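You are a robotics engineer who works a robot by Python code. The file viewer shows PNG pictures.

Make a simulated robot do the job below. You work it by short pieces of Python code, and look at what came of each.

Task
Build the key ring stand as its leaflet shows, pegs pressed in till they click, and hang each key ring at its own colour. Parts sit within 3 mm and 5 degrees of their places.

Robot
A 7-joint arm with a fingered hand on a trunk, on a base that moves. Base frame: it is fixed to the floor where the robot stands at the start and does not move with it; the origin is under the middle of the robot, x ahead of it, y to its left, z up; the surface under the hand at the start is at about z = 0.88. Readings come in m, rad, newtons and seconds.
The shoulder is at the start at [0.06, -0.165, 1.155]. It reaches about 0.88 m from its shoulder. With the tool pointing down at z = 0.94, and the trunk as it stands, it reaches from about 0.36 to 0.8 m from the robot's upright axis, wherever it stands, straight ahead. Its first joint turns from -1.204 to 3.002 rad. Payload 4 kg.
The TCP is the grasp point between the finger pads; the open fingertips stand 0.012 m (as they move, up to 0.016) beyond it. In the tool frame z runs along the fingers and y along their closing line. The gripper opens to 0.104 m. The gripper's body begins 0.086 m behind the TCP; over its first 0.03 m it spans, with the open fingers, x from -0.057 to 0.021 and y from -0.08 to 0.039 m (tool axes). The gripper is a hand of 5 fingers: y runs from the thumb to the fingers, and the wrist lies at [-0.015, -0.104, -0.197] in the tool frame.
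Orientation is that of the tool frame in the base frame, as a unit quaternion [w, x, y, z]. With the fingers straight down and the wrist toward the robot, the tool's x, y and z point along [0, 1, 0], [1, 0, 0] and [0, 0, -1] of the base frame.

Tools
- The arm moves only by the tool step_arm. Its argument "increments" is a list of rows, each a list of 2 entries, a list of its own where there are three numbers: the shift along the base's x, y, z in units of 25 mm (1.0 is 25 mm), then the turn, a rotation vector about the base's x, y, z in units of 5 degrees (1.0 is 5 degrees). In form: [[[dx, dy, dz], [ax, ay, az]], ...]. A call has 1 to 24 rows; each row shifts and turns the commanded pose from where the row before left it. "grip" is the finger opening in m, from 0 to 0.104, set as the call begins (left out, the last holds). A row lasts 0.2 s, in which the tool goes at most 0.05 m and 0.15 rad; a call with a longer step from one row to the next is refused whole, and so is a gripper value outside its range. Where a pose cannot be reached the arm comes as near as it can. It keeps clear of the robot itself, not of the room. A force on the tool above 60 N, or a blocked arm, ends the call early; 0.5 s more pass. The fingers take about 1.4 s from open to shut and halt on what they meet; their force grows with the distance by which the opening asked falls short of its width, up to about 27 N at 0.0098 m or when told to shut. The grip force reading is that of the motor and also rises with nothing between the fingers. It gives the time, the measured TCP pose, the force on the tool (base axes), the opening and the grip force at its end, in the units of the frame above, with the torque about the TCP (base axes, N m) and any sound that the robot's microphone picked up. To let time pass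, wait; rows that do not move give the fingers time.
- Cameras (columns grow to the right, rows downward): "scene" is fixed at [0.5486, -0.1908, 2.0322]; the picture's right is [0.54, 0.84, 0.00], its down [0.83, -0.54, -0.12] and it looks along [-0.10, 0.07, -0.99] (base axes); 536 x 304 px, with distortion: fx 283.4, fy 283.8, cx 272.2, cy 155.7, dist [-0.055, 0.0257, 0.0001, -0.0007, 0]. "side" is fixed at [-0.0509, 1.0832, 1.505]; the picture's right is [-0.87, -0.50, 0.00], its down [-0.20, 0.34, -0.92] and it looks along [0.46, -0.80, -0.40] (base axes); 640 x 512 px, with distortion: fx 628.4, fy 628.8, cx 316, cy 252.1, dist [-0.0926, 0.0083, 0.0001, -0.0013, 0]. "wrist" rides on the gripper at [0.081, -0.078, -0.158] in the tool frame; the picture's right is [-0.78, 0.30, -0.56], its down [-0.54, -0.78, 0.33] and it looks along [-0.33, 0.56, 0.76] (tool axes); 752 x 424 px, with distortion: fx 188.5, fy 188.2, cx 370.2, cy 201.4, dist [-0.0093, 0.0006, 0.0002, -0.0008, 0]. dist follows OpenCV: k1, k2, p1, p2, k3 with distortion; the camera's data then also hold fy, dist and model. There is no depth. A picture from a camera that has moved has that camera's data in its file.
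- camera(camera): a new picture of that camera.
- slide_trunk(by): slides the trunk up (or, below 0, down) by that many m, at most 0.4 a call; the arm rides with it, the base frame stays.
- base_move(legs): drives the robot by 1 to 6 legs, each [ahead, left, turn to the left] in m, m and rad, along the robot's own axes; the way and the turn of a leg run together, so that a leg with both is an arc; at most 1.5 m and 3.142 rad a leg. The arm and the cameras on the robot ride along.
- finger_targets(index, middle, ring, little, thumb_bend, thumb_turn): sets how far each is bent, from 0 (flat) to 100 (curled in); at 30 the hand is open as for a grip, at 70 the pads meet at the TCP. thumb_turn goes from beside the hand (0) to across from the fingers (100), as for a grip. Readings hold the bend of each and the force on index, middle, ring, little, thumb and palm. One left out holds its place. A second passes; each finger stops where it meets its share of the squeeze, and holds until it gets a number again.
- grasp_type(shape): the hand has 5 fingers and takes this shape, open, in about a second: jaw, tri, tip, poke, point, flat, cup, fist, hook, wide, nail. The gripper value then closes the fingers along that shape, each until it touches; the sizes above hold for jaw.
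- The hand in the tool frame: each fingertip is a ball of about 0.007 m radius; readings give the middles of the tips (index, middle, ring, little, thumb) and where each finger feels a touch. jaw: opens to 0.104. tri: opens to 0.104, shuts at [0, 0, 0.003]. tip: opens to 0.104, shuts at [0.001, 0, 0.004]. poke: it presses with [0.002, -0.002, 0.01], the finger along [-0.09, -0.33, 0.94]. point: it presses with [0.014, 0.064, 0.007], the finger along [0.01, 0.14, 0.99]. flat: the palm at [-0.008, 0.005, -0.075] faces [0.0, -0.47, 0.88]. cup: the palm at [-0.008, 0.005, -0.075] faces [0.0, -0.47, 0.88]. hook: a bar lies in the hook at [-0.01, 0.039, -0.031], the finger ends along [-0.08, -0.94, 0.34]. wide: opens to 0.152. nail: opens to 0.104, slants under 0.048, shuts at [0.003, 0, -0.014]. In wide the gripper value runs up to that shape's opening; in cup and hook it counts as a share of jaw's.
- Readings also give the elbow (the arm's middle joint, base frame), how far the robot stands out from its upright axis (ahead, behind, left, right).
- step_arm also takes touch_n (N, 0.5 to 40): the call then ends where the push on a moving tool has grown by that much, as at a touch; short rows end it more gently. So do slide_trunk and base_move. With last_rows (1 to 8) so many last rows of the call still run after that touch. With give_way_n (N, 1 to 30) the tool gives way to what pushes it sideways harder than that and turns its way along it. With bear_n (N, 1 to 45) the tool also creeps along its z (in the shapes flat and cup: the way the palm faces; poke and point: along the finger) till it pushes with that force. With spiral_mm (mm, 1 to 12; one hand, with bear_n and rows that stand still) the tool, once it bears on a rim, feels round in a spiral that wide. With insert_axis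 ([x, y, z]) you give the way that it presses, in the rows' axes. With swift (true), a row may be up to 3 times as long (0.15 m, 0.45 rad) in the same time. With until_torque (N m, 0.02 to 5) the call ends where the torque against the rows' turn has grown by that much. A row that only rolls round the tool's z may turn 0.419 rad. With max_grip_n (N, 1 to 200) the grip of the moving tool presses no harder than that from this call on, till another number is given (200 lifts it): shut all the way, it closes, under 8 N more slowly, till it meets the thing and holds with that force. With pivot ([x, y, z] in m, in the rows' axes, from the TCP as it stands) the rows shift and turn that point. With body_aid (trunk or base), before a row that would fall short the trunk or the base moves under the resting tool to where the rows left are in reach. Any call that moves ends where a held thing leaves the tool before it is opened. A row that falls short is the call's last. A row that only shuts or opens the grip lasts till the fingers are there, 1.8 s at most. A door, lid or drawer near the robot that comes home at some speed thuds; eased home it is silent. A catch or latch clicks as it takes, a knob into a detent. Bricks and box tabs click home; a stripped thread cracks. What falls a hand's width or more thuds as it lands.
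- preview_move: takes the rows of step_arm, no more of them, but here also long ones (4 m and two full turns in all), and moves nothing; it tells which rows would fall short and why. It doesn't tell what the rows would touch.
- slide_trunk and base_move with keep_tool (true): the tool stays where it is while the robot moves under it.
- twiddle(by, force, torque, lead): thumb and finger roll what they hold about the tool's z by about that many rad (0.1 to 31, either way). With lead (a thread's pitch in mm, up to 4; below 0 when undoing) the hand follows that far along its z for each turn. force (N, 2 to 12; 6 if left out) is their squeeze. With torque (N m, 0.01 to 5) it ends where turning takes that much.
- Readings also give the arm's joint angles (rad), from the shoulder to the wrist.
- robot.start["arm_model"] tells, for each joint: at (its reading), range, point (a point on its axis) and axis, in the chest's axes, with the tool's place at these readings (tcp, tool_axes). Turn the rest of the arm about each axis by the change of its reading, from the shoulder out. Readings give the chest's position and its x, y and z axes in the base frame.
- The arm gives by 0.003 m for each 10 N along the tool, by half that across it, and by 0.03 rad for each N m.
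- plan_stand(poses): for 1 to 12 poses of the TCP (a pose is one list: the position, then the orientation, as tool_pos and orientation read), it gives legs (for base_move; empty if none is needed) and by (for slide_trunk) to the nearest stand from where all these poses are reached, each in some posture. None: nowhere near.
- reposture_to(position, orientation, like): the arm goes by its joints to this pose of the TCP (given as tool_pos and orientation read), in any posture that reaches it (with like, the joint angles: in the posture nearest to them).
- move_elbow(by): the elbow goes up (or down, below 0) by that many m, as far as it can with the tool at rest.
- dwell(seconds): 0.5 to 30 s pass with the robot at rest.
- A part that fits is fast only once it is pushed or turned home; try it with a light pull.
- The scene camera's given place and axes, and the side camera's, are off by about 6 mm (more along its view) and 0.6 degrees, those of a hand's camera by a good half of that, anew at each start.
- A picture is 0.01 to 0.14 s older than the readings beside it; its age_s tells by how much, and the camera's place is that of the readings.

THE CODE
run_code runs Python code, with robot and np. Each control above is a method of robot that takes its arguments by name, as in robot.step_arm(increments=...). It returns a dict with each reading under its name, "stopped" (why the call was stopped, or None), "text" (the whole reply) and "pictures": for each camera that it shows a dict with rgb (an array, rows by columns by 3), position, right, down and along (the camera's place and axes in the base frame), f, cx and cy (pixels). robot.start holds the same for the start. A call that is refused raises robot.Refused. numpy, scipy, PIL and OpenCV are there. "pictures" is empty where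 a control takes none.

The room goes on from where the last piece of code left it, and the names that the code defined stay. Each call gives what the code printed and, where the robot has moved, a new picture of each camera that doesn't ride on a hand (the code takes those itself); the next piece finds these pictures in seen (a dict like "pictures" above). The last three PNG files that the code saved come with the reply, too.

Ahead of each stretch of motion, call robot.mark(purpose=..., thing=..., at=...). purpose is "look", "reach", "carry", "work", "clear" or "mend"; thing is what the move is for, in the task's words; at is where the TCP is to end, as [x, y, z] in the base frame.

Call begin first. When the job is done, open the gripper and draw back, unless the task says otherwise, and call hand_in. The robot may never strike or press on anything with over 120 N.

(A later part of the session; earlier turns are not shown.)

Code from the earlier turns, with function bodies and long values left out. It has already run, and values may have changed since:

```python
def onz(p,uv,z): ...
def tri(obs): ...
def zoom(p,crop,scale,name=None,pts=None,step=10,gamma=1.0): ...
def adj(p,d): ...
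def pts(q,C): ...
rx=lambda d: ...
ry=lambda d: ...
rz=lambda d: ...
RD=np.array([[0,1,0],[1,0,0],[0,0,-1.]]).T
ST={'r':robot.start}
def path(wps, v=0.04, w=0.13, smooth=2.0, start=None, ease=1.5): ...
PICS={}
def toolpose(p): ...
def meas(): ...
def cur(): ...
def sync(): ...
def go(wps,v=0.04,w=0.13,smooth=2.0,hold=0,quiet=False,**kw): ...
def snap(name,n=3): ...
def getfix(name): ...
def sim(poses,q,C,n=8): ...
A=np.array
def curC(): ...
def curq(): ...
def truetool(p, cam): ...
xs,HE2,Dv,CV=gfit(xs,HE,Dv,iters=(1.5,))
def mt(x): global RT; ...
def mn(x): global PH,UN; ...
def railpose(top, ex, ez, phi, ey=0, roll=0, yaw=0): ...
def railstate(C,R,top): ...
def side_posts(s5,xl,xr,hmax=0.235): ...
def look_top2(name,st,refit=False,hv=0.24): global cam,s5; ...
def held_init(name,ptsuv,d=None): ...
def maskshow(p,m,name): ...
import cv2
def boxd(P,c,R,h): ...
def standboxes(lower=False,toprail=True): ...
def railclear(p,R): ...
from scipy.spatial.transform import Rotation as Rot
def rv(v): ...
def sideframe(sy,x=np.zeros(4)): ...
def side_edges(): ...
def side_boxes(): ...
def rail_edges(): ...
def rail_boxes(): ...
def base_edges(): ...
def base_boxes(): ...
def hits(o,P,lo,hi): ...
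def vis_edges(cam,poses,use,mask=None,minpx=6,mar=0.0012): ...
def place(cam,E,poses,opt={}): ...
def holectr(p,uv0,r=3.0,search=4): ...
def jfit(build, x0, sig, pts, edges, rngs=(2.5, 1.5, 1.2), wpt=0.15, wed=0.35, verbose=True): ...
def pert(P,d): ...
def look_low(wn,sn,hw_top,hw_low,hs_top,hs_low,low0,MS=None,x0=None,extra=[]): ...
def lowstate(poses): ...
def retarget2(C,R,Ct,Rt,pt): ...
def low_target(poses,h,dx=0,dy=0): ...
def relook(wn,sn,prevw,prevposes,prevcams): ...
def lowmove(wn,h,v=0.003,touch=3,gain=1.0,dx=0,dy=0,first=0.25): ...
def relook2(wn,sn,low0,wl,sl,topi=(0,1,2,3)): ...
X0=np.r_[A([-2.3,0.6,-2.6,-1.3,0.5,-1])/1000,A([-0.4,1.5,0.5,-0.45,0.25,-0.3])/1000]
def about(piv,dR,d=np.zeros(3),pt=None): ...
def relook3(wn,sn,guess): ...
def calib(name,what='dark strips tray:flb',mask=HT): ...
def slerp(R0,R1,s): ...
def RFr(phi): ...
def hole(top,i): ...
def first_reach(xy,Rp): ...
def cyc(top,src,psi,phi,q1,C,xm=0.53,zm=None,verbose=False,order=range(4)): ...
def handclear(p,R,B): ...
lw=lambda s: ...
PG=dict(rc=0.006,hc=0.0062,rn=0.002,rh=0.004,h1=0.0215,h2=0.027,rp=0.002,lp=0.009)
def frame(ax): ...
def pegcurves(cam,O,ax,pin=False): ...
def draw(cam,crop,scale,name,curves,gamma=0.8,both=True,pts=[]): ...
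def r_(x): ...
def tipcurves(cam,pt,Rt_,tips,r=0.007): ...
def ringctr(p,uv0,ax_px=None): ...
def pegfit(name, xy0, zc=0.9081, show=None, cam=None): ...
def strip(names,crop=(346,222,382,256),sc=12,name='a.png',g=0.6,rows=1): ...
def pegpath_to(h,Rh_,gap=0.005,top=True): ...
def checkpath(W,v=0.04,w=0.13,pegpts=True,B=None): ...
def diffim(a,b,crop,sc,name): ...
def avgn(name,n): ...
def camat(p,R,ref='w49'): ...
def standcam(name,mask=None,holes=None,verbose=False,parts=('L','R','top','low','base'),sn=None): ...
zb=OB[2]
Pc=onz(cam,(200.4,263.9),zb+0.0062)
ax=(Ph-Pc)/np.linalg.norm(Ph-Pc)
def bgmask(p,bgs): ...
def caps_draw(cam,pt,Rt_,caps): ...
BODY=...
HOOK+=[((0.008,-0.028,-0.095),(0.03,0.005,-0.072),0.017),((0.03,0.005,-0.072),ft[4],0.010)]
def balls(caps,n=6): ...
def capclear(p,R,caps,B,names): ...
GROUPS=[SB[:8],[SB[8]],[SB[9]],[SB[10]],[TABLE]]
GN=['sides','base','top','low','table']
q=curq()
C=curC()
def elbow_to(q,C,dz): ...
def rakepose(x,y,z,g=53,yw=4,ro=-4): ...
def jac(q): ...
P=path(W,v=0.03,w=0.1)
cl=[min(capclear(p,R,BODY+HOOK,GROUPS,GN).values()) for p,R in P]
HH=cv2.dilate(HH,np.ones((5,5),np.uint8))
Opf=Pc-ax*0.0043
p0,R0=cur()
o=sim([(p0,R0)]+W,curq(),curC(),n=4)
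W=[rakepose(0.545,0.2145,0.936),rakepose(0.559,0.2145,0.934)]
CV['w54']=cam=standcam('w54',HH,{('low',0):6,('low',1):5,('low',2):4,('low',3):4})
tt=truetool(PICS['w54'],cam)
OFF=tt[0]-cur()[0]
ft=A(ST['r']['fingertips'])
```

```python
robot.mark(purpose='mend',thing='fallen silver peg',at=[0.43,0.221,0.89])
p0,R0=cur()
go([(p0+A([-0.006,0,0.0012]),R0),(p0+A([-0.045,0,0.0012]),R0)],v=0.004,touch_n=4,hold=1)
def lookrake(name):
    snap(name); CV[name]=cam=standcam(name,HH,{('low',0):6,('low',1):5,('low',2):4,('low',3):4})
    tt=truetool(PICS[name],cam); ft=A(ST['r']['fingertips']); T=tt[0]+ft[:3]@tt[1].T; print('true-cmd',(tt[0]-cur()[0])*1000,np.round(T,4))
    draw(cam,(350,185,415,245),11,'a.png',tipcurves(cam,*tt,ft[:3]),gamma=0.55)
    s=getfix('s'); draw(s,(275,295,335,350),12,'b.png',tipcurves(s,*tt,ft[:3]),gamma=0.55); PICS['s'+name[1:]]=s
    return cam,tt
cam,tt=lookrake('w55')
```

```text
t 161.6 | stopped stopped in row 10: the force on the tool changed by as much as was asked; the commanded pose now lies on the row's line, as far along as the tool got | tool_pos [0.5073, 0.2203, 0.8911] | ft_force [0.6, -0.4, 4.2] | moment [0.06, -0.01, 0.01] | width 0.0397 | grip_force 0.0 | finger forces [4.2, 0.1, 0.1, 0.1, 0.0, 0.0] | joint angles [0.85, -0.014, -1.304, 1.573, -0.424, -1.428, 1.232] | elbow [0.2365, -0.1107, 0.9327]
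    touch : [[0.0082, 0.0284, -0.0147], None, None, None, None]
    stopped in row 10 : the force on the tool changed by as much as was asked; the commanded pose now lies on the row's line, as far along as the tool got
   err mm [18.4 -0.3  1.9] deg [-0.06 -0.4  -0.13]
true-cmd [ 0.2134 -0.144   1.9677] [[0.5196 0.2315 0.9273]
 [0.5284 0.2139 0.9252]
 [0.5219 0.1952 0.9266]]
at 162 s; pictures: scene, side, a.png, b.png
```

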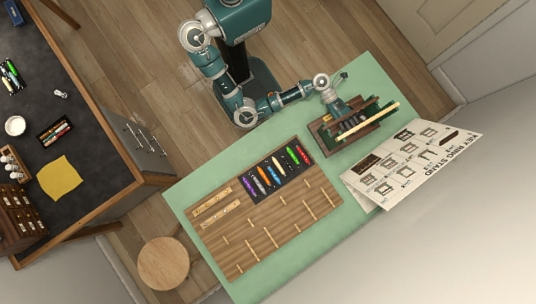

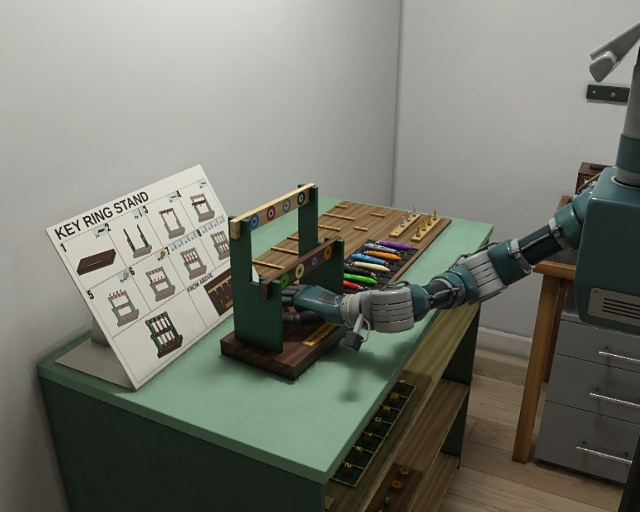

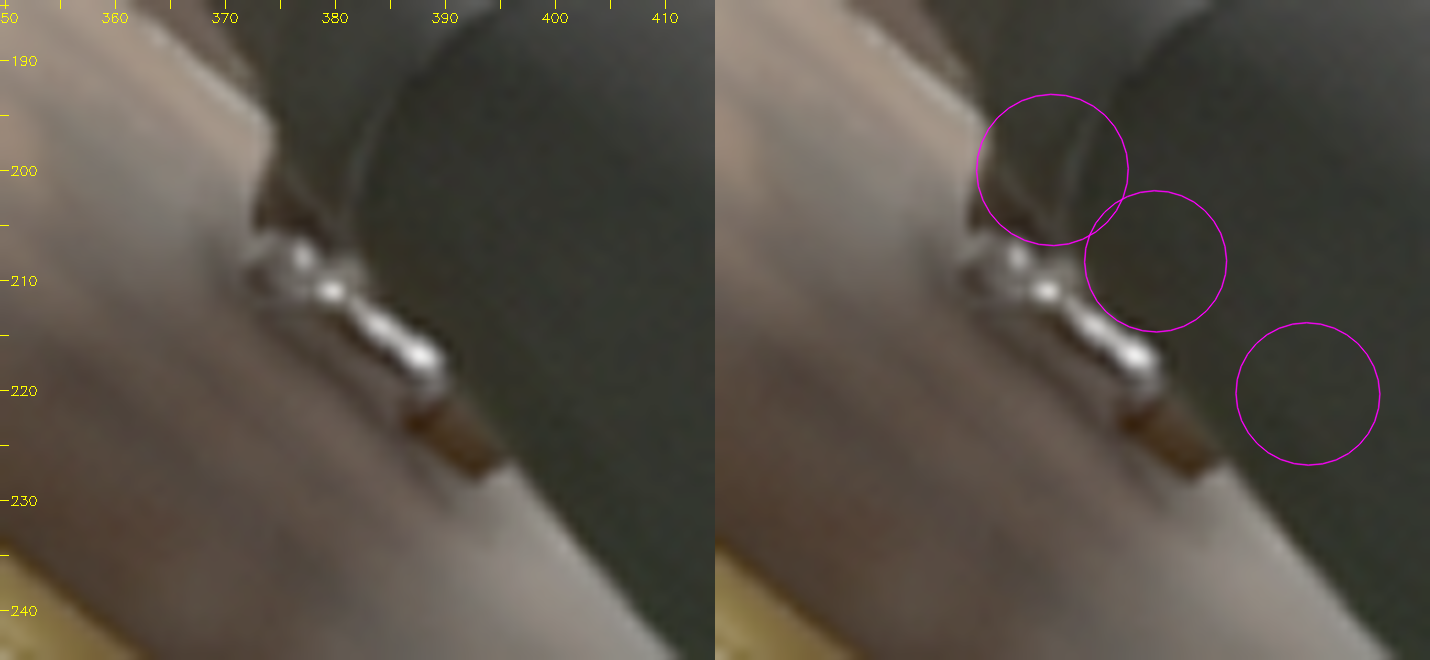

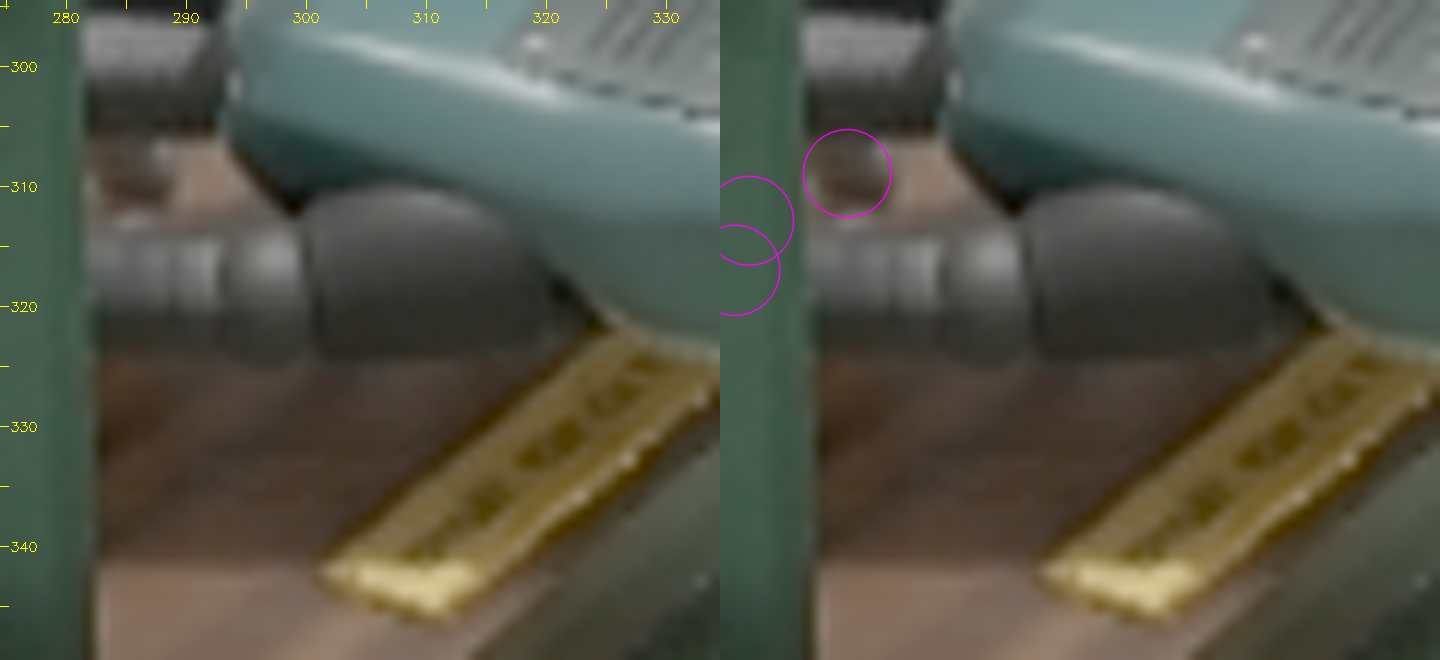

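```python
sync()
def lying(cam,uvh,uvc,dz=0):
    Ph=onz(cam,uvh,zb+0.0034+dz); Pc=onz(cam,uvc,zb+0.0062+dz); return Ph,Pc
for nm,uh,uc in(('w54',(379.8,213),(396.5,226)),('w55',(376.3,208.8),(392.3,221.3))):
    a,b=lying(CV[nm],uh,uc); print(nm,np.round(a,4),np.round(b,4),np.linalg.norm(a-b))
cam=CV['w55']
def lyingpeg(xc,yc,hd): 
    ax=A([-np.sin(np.radians(hd)),np.cos(np.radians(hd)),-0.13]); ax/=np.linalg.norm(ax); return A([xc,yc,zb+0.0064])-ax*0.0043,ax
draw(cam,(362,195,407,235),16,'a.png',pegcurves(cam,*lyingpeg(0.514,0.209,0),pin=True),gamma=0.5)
draw(CV['w54'],(362,195,407,235),16,'b.png',pegcurves(CV['w54'],*lyingpeg(0.528,0.207,0),pin=True),gamma=0.5)
```

```text
w54 [0.5361 0.2255 0.917 ] [0.529  0.2061 0.9198] 0.020828947344008773
w55 [0.5214 0.2269 0.917 ] [0.514  0.2074 0.9198] 0.021050730686957887
at 162 s; pictures: a.png, b.png
```

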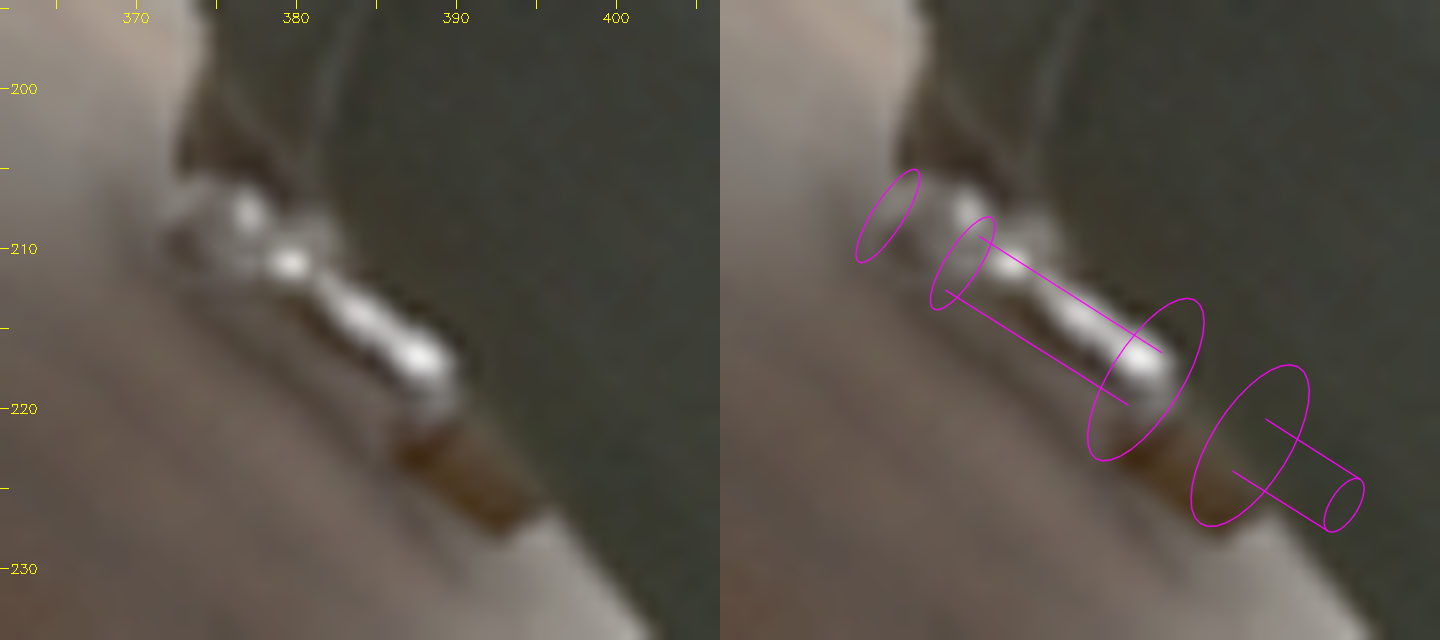

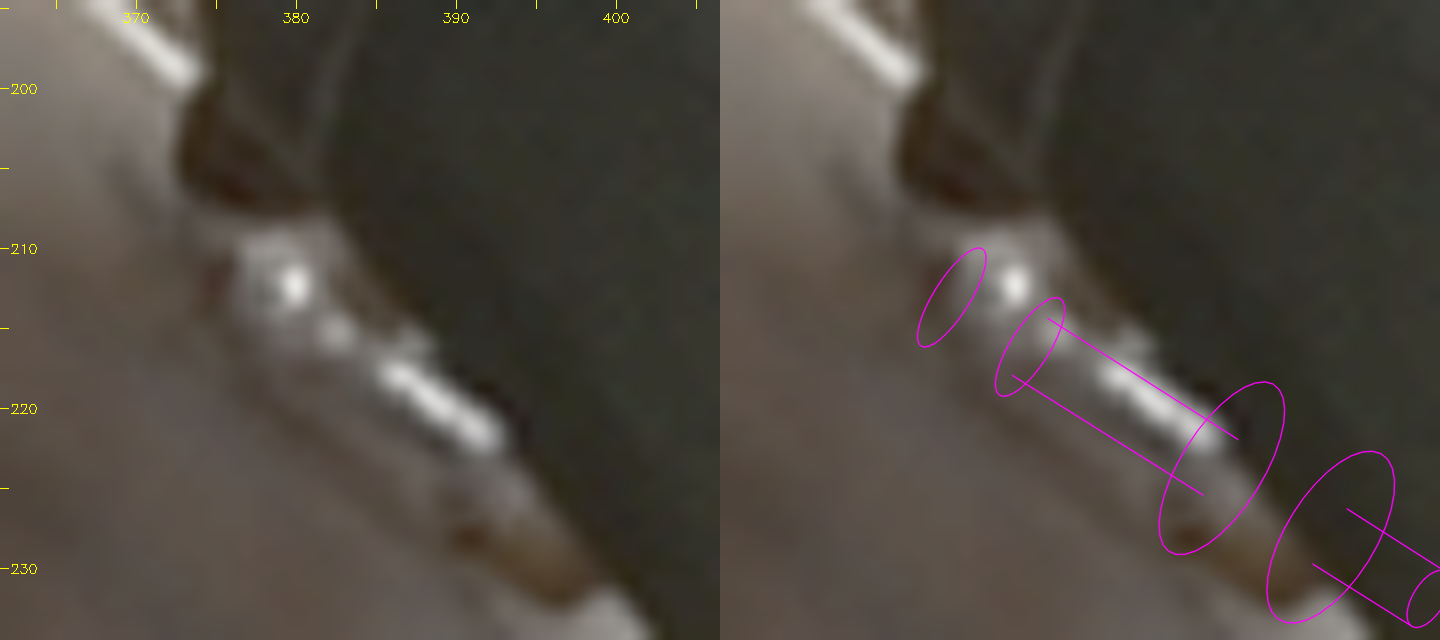

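```python
p0,R0=cur(); TI=A(ft[0]); Pi=p0+R0@TI
R1=rx(-8)@R0
at=lambda d,R:(Pi+A(d)-R@TI,R)
print(capclear(*at([0.009,-0.0105,-0.004],R1),BODY,GROUPS,GN))
go([at([0.010,-0.001,0.0005],R0),at([0.010,-0.0105,-0.0005],R1)],v=0.005,w=0.04,smooth=1.0)
go([at([0.008,-0.0105,-0.0065],R1)],v=0.002,touch_n=1.5)
cam,tt=lookrake('w56')
```

```text
{'sides': 58.9, 'base': 15.4, 'top': 127.2, 'low': 22.2, 'table': 44.4}
t 163.4 | stopped None | tool_pos [0.5173, 0.204, 0.89] | ft_force [0.3, 0.0, 1.0] | moment [0.01, -0.01, -0.03] | width 0.0397 | grip_force 0.2 | finger forces [0.6, 0.0, 0.0, 0.0, 0.1, 0.1] | joint angles [0.885, -0.005, -1.316, 1.55, -0.394, -1.45, 1.121] | elbow [0.2431, -0.1123, 0.9408]
    touch : [[0.0128, 0.0293, -0.0102], None, None, None, None]
   err mm [ 0.4 -0.9 -2.6] deg [ 0.05  0.12 -0.02]
t 164.6 | stopped stopped in row 4: the force on the tool changed by as much as was asked; the commanded pose now lies on the row's line, as far along as the tool got | tool_pos [0.5169, 0.2038, 0.8898] | ft_force [0.4, 0.2, 0.8] | moment [0.01, -0.03, 0.01] | width 0.0397 | grip_force 0.1 | finger forces [0.5, 0.1, 0.0, 0.0, 0.0, 0.0] | joint angles [0.883, -0.005, -1.314, 1.552, -0.394, -1.45, 1.119] | elbow [0.2436, -0.1133, 0.9412]
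    touch : [[0.0111, 0.0302, -0.0094], None, None, None, None]
    stopped in row 4 : the force on the tool changed by as much as was asked; the commanded pose now lies on the row's line, as far along as the tool got
   err mm [ 2.1 -1.2  3.2] deg [0.13 0.14 0.02]
true-cmd [0.7286 0.6843 2.3885] [[0.5302 0.2206 0.9244]
 [0.539  0.2029 0.9247]
 [0.5326 0.1845 0.9286]]
at 165 s; pictures: scene, side, a.png, b.png
```

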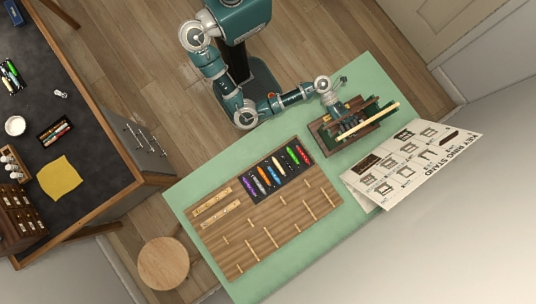

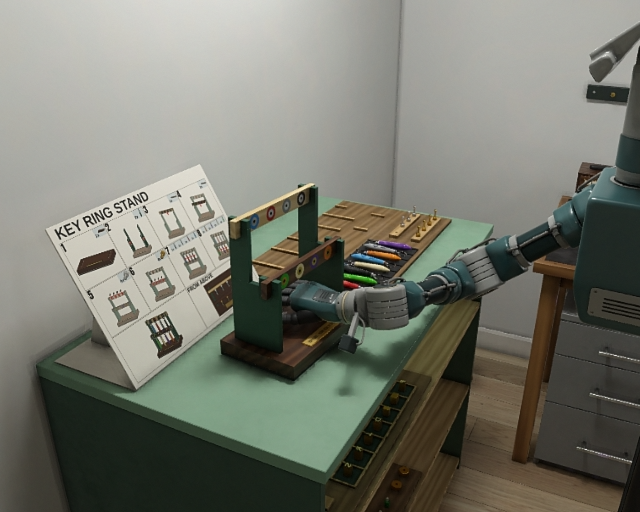

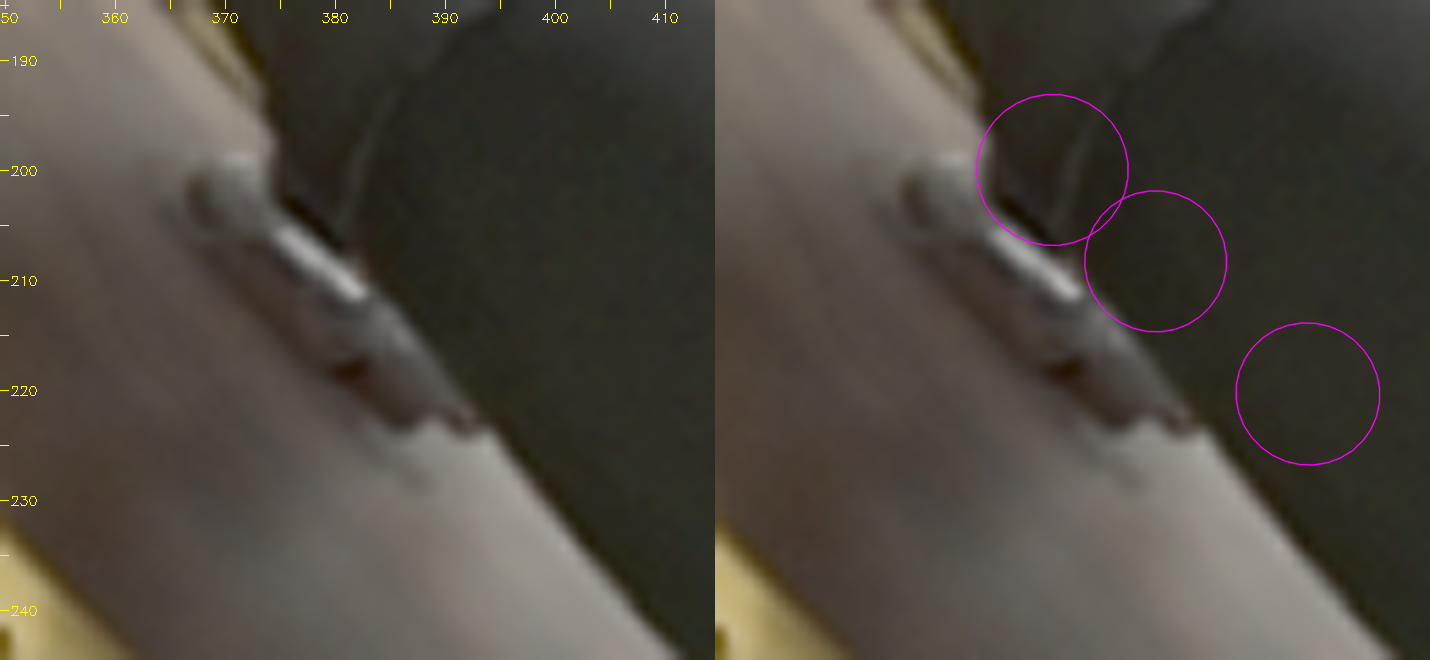

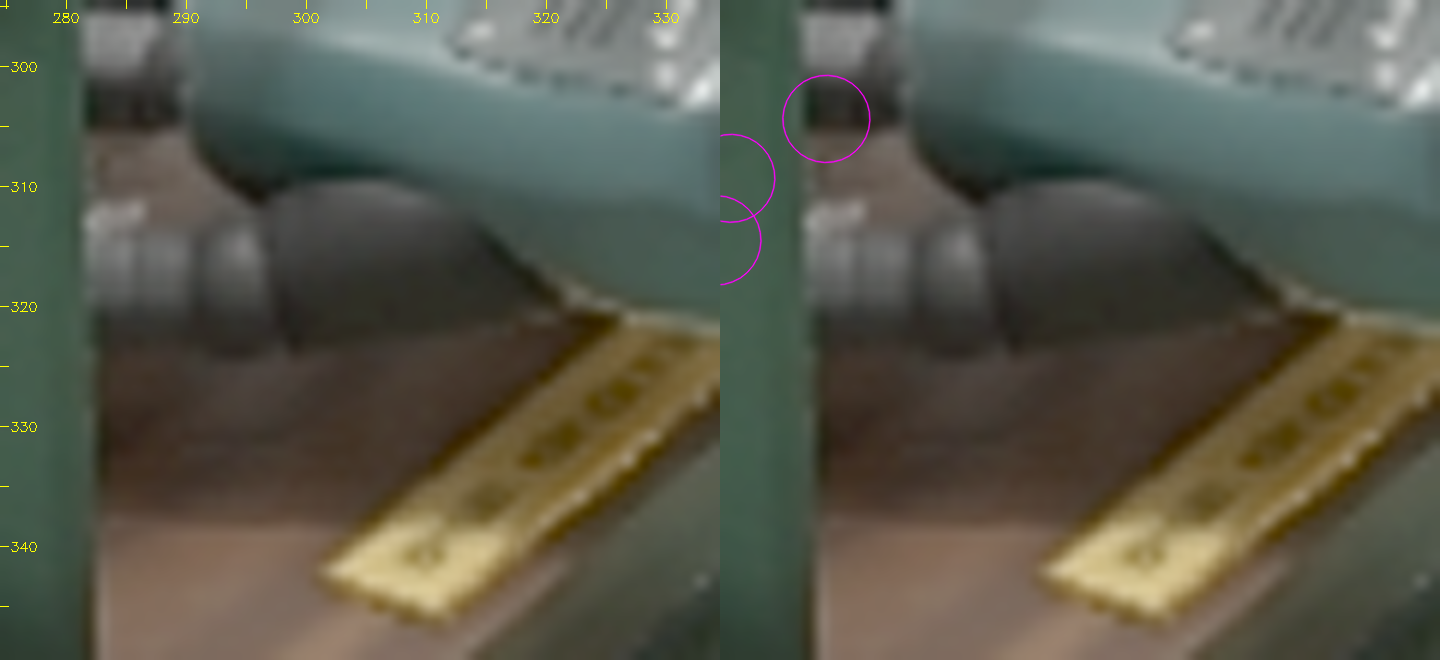

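```python
p0,R0=cur(); print(p0,meas()[0])
go([(p0+A([-0.040,0,0.0]),R0)],v=0.004,touch_n=4,hold=1)
cam,tt=lookrake('w57')
```

```text
[0.5144 0.2039 0.891 ] [0.5144 0.2039 0.891 ]
t 167.6 | stopped None | tool_pos [0.4783, 0.2059, 0.8903] | ft_force [-0.2, 0.0, 1.1] | moment [0.0, -0.04, -0.03] | width 0.0397 | grip_force 0.0 | finger forces [1.9, 0.0, 0.0, 0.0, 0.0, 0.0] | joint angles [0.833, 0.002, -1.34, 1.665, -0.443, -1.546, 1.105] | elbow [0.2312, -0.1127, 0.9276]
    touch : [[0.0124, 0.0297, -0.0086], None, None, None, None]
   err mm [1.  0.3 0.3] deg [ 0.01 -0.04 -0.06]
true-cmd [0.7964 1.2177 2.1165] [[0.4916 0.2212 0.9241]
 [0.4991 0.2034 0.9244]
 [0.4927 0.1851 0.9283]]
at 168 s; pictures: scene, side, a.png, b.png
```

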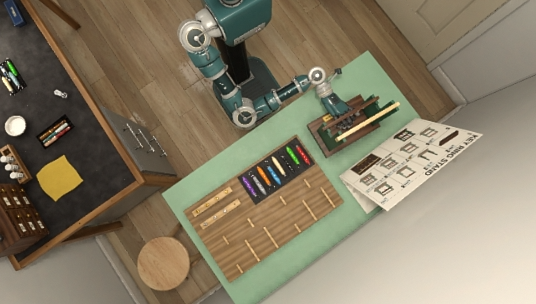

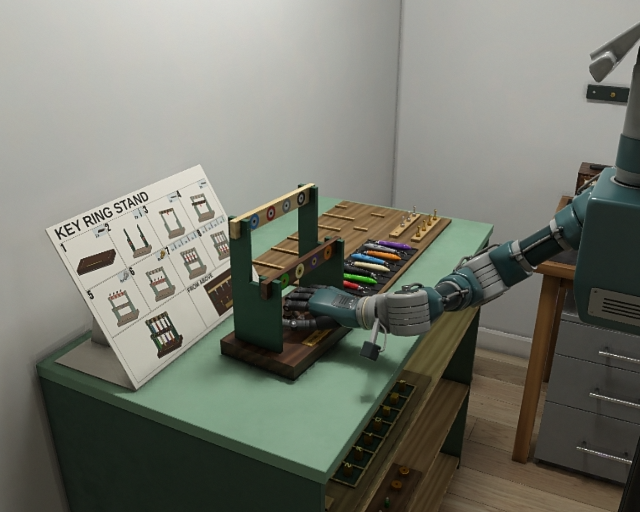

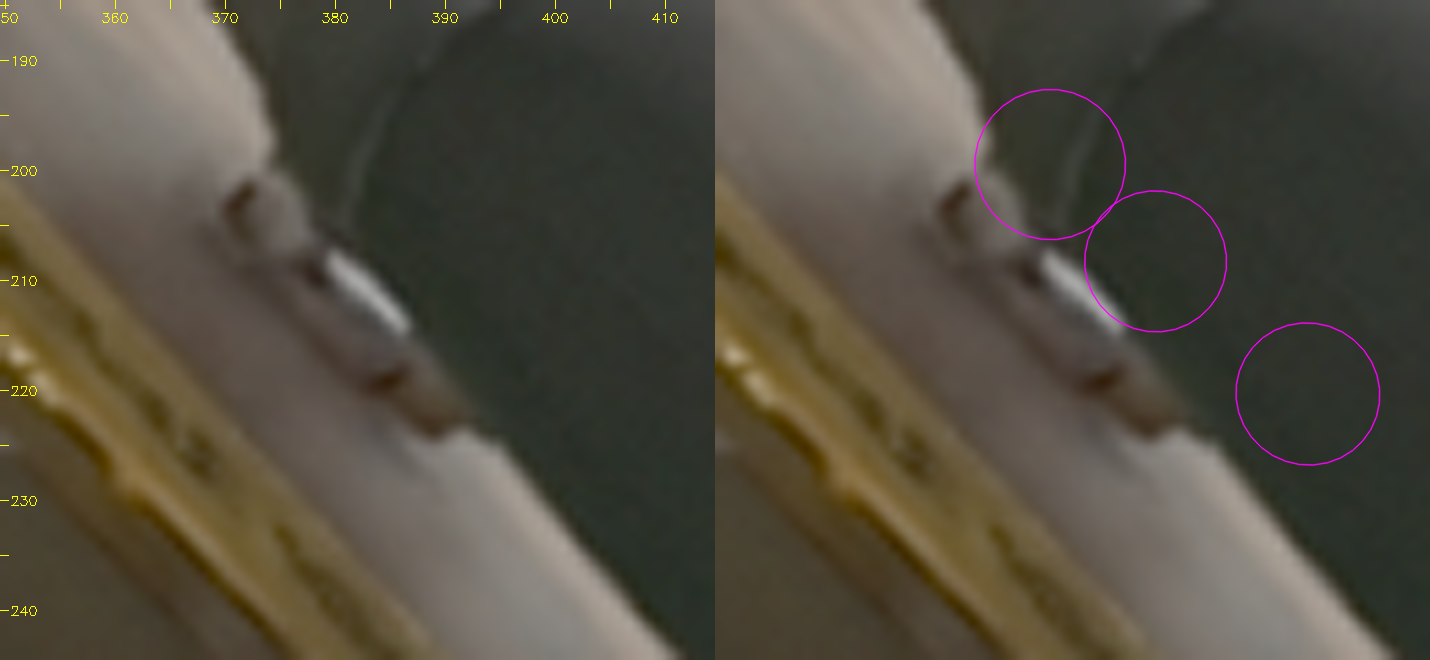

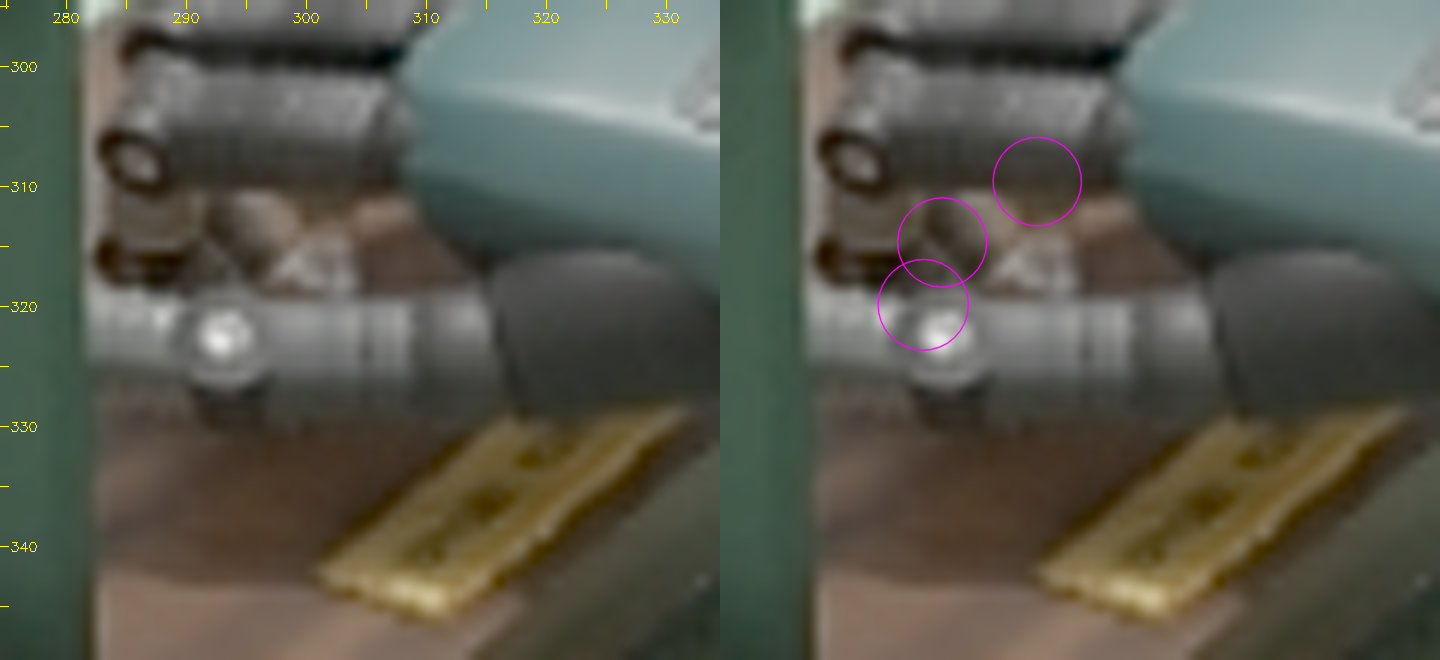

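```python
p0,R0=cur()
go([(p0+A([-0.035,0,0.0004]),R0)],v=0.0035,touch_n=4,hold=2)
cam,tt=lookrake('w58')
```

```text
t 170.9 | stopped None | tool_pos [0.4418, 0.2038, 0.8893] | ft_force [0.7, -0.2, 1.5] | moment [0.03, -0.04, -0.01] | width 0.0397 | grip_force 0.0 | finger forces [1.5, 0.0, 0.0, 0.0, 0.0, 0.1] | joint angles [0.801, 0.007, -1.382, 1.758, -0.478, -1.635, 1.101] | elbow [0.2236, -0.1129, 0.9198]
    mean force : [0.43, 0.08, 1.95]
    touch : [[0.0121, 0.0289, -0.009], None, None, None, None]
   err mm [0.9 0.4 0.7] deg [ 0.02 -0.03 -0.03]
true-cmd [0.0472 0.565  2.0745] [[0.4551 0.2203 0.9241]
 [0.4634 0.2028 0.9247]
 [0.4569 0.1844 0.9287]]
at 171 s; pictures: scene, side, a.png, b.png
```

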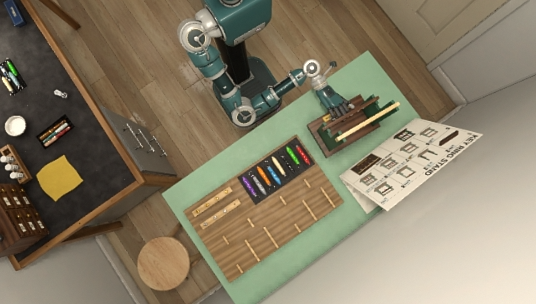

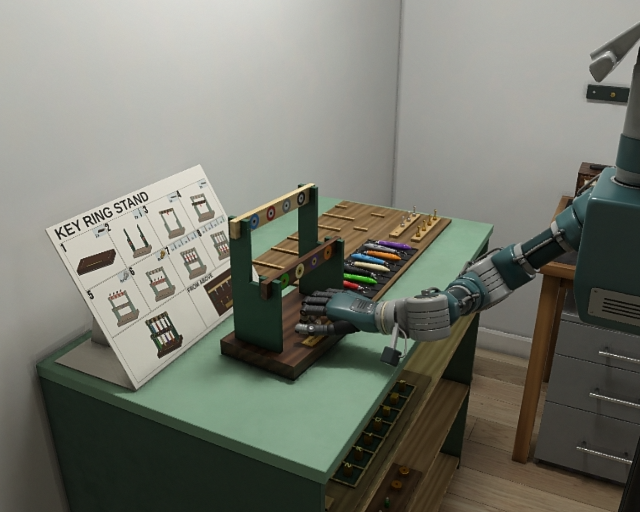

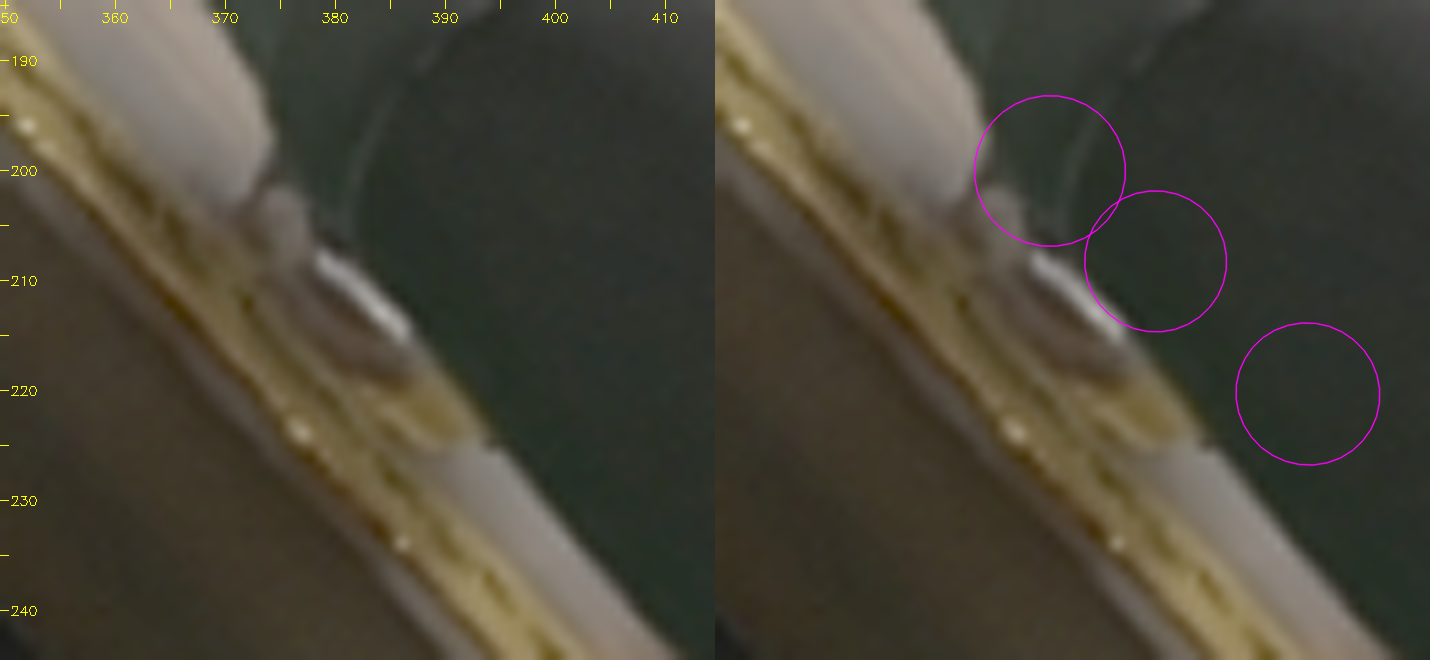

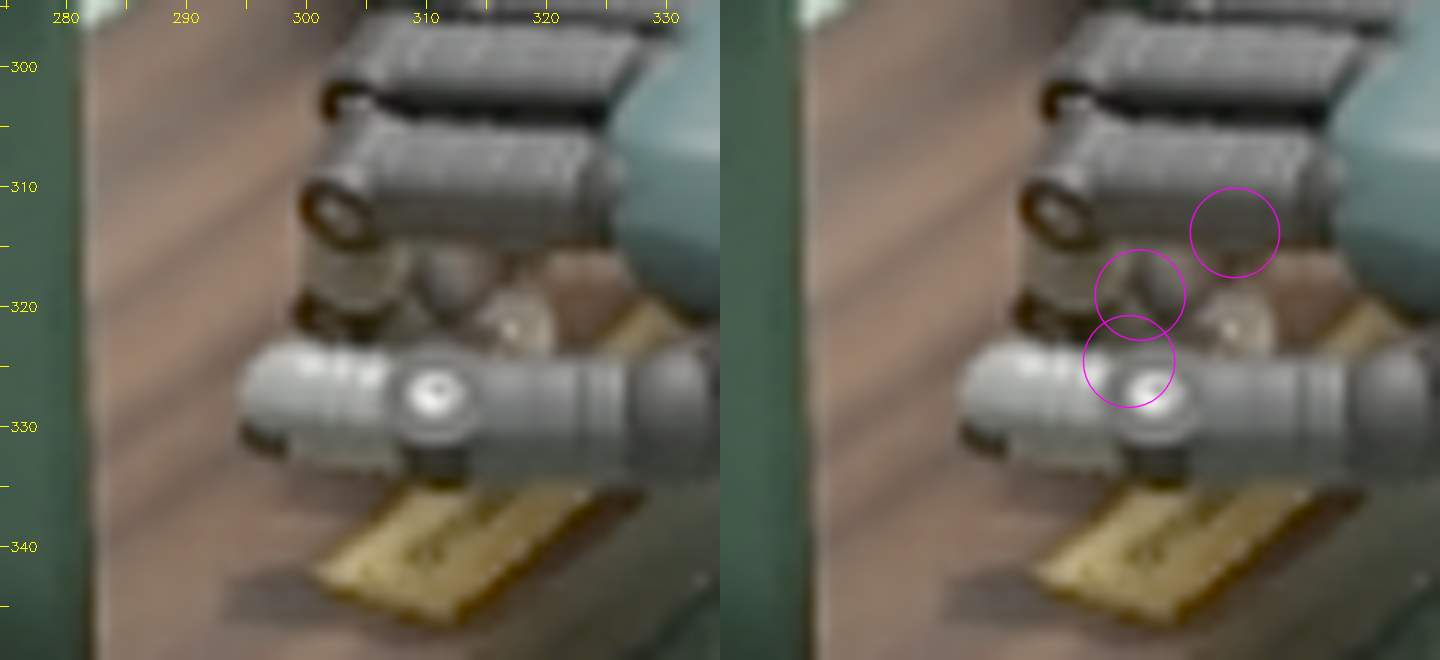

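```python
s=PICS['s58']; cs=adj(s,X0[6:12]); cam=CV['w58']
print('collar top face by side',onz(cs,(317.3,322.3),zb+0.006))
print(tri([(cs,(317.6,322.0)),(cam,(390,220))]))
for hd,xc,yc,fn in((0,0.4475,0.2075,'a.png'),(12,0.4485,0.2075,'b.png')):
    draw(cam,(362,195,407,235),16,fn,pegcurves(cam,*lyingpeg(xc,yc,hd),pin=True),gamma=0.5)
draw(cs,(305,312,330,335),28,'c.png',pegcurves(cs,*lyingpeg(0.4485,0.2075,12),pin=True),gamma=0.5)
p0,R0=cur(); q=curq(); C=curC()
def nailR(pitch,yaw,lean): return rz(yaw)@ry(-pitch)@rx(-lean)@RD
for yaw in (0,12,25):
  for pitch in (8,15):
    Rn=nailR(pitch,yaw,7)
    W=[(p0+A([0.005,0,0.022]),R0),(A([0.405,0.215,0.95]),Rn),(A([0.446,0.219,0.912]),Rn)]
    o=sim([(p0,R0)]+W,q,C,n=6); print(yaw,pitch,'err %.4f m %.2f'%(o[1],o[2]),np.round(o[4],3),np.round(o[0][1],2),capclear(*W[2],BODY,GROUPS,GN))
```

```text
collar top face by side [0.4492 0.1981 0.9196]
(array([0.4487, 0.1981, 0.9199]), [array([-0.1,  0.2]), array([0.5, 0. ])])
0 8 err 0.0057 m 0.00 [0.023 0.045 0.137] [ 0.86 -0.24 -1.02  1.7  -0.13 -2.01  0.92] {'sides': 51.4, 'base': 71.3, 'top': 114.6, 'low': 2.8, 'table': 101.9}
0 15 err 0.0000 m 0.02 [0.023 0.06  0.137] [ 0.85 -0.21 -1.1   1.75 -0.21 -1.99  0.96] {'sides': 52.1, 'base': 72.4, 'top': 121.8, 'low': 13.5, 'table': 103.0}
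12 8 err 0.0000 m 0.09 [0.023 0.043 0.137] [ 0.88 -0.15 -1.03  1.78  0.02 -1.91  0.82] {'sides': 49.1, 'base': 71.3, 'top': 110.9, 'low': -2.2, 'table': 101.9}
12 15 err 0.0000 m 0.15 [0.023 0.058 0.137] [ 0.86 -0.11 -1.1   1.85 -0.07 -1.86  0.87] {'sides': 52.5, 'base': 72.4, 'top': 117.6, 'low': 7.3, 'table': 103.0}
25 8 err 0.0000 m 0.23 [0.023 0.037 0.137] [ 0.91 -0.06 -1.03  1.85  0.2  -1.78  0.71] {'sides': 48.0, 'base': 71.3, 'top': 107.6, 'low': -4.9, 'table': 101.9}
25 15 err 0.0000 m 0.31 [0.023 0.051 0.137] [ 0.88 -0.01 -1.09  1.92  0.11 -1.7   0.77] {'sides': 54.2, 'base': 72.4, 'top': 113.3, 'low': 1.0, 'table': 103.0}
at 171 s; pictures: a.png, b.png, c.png
```

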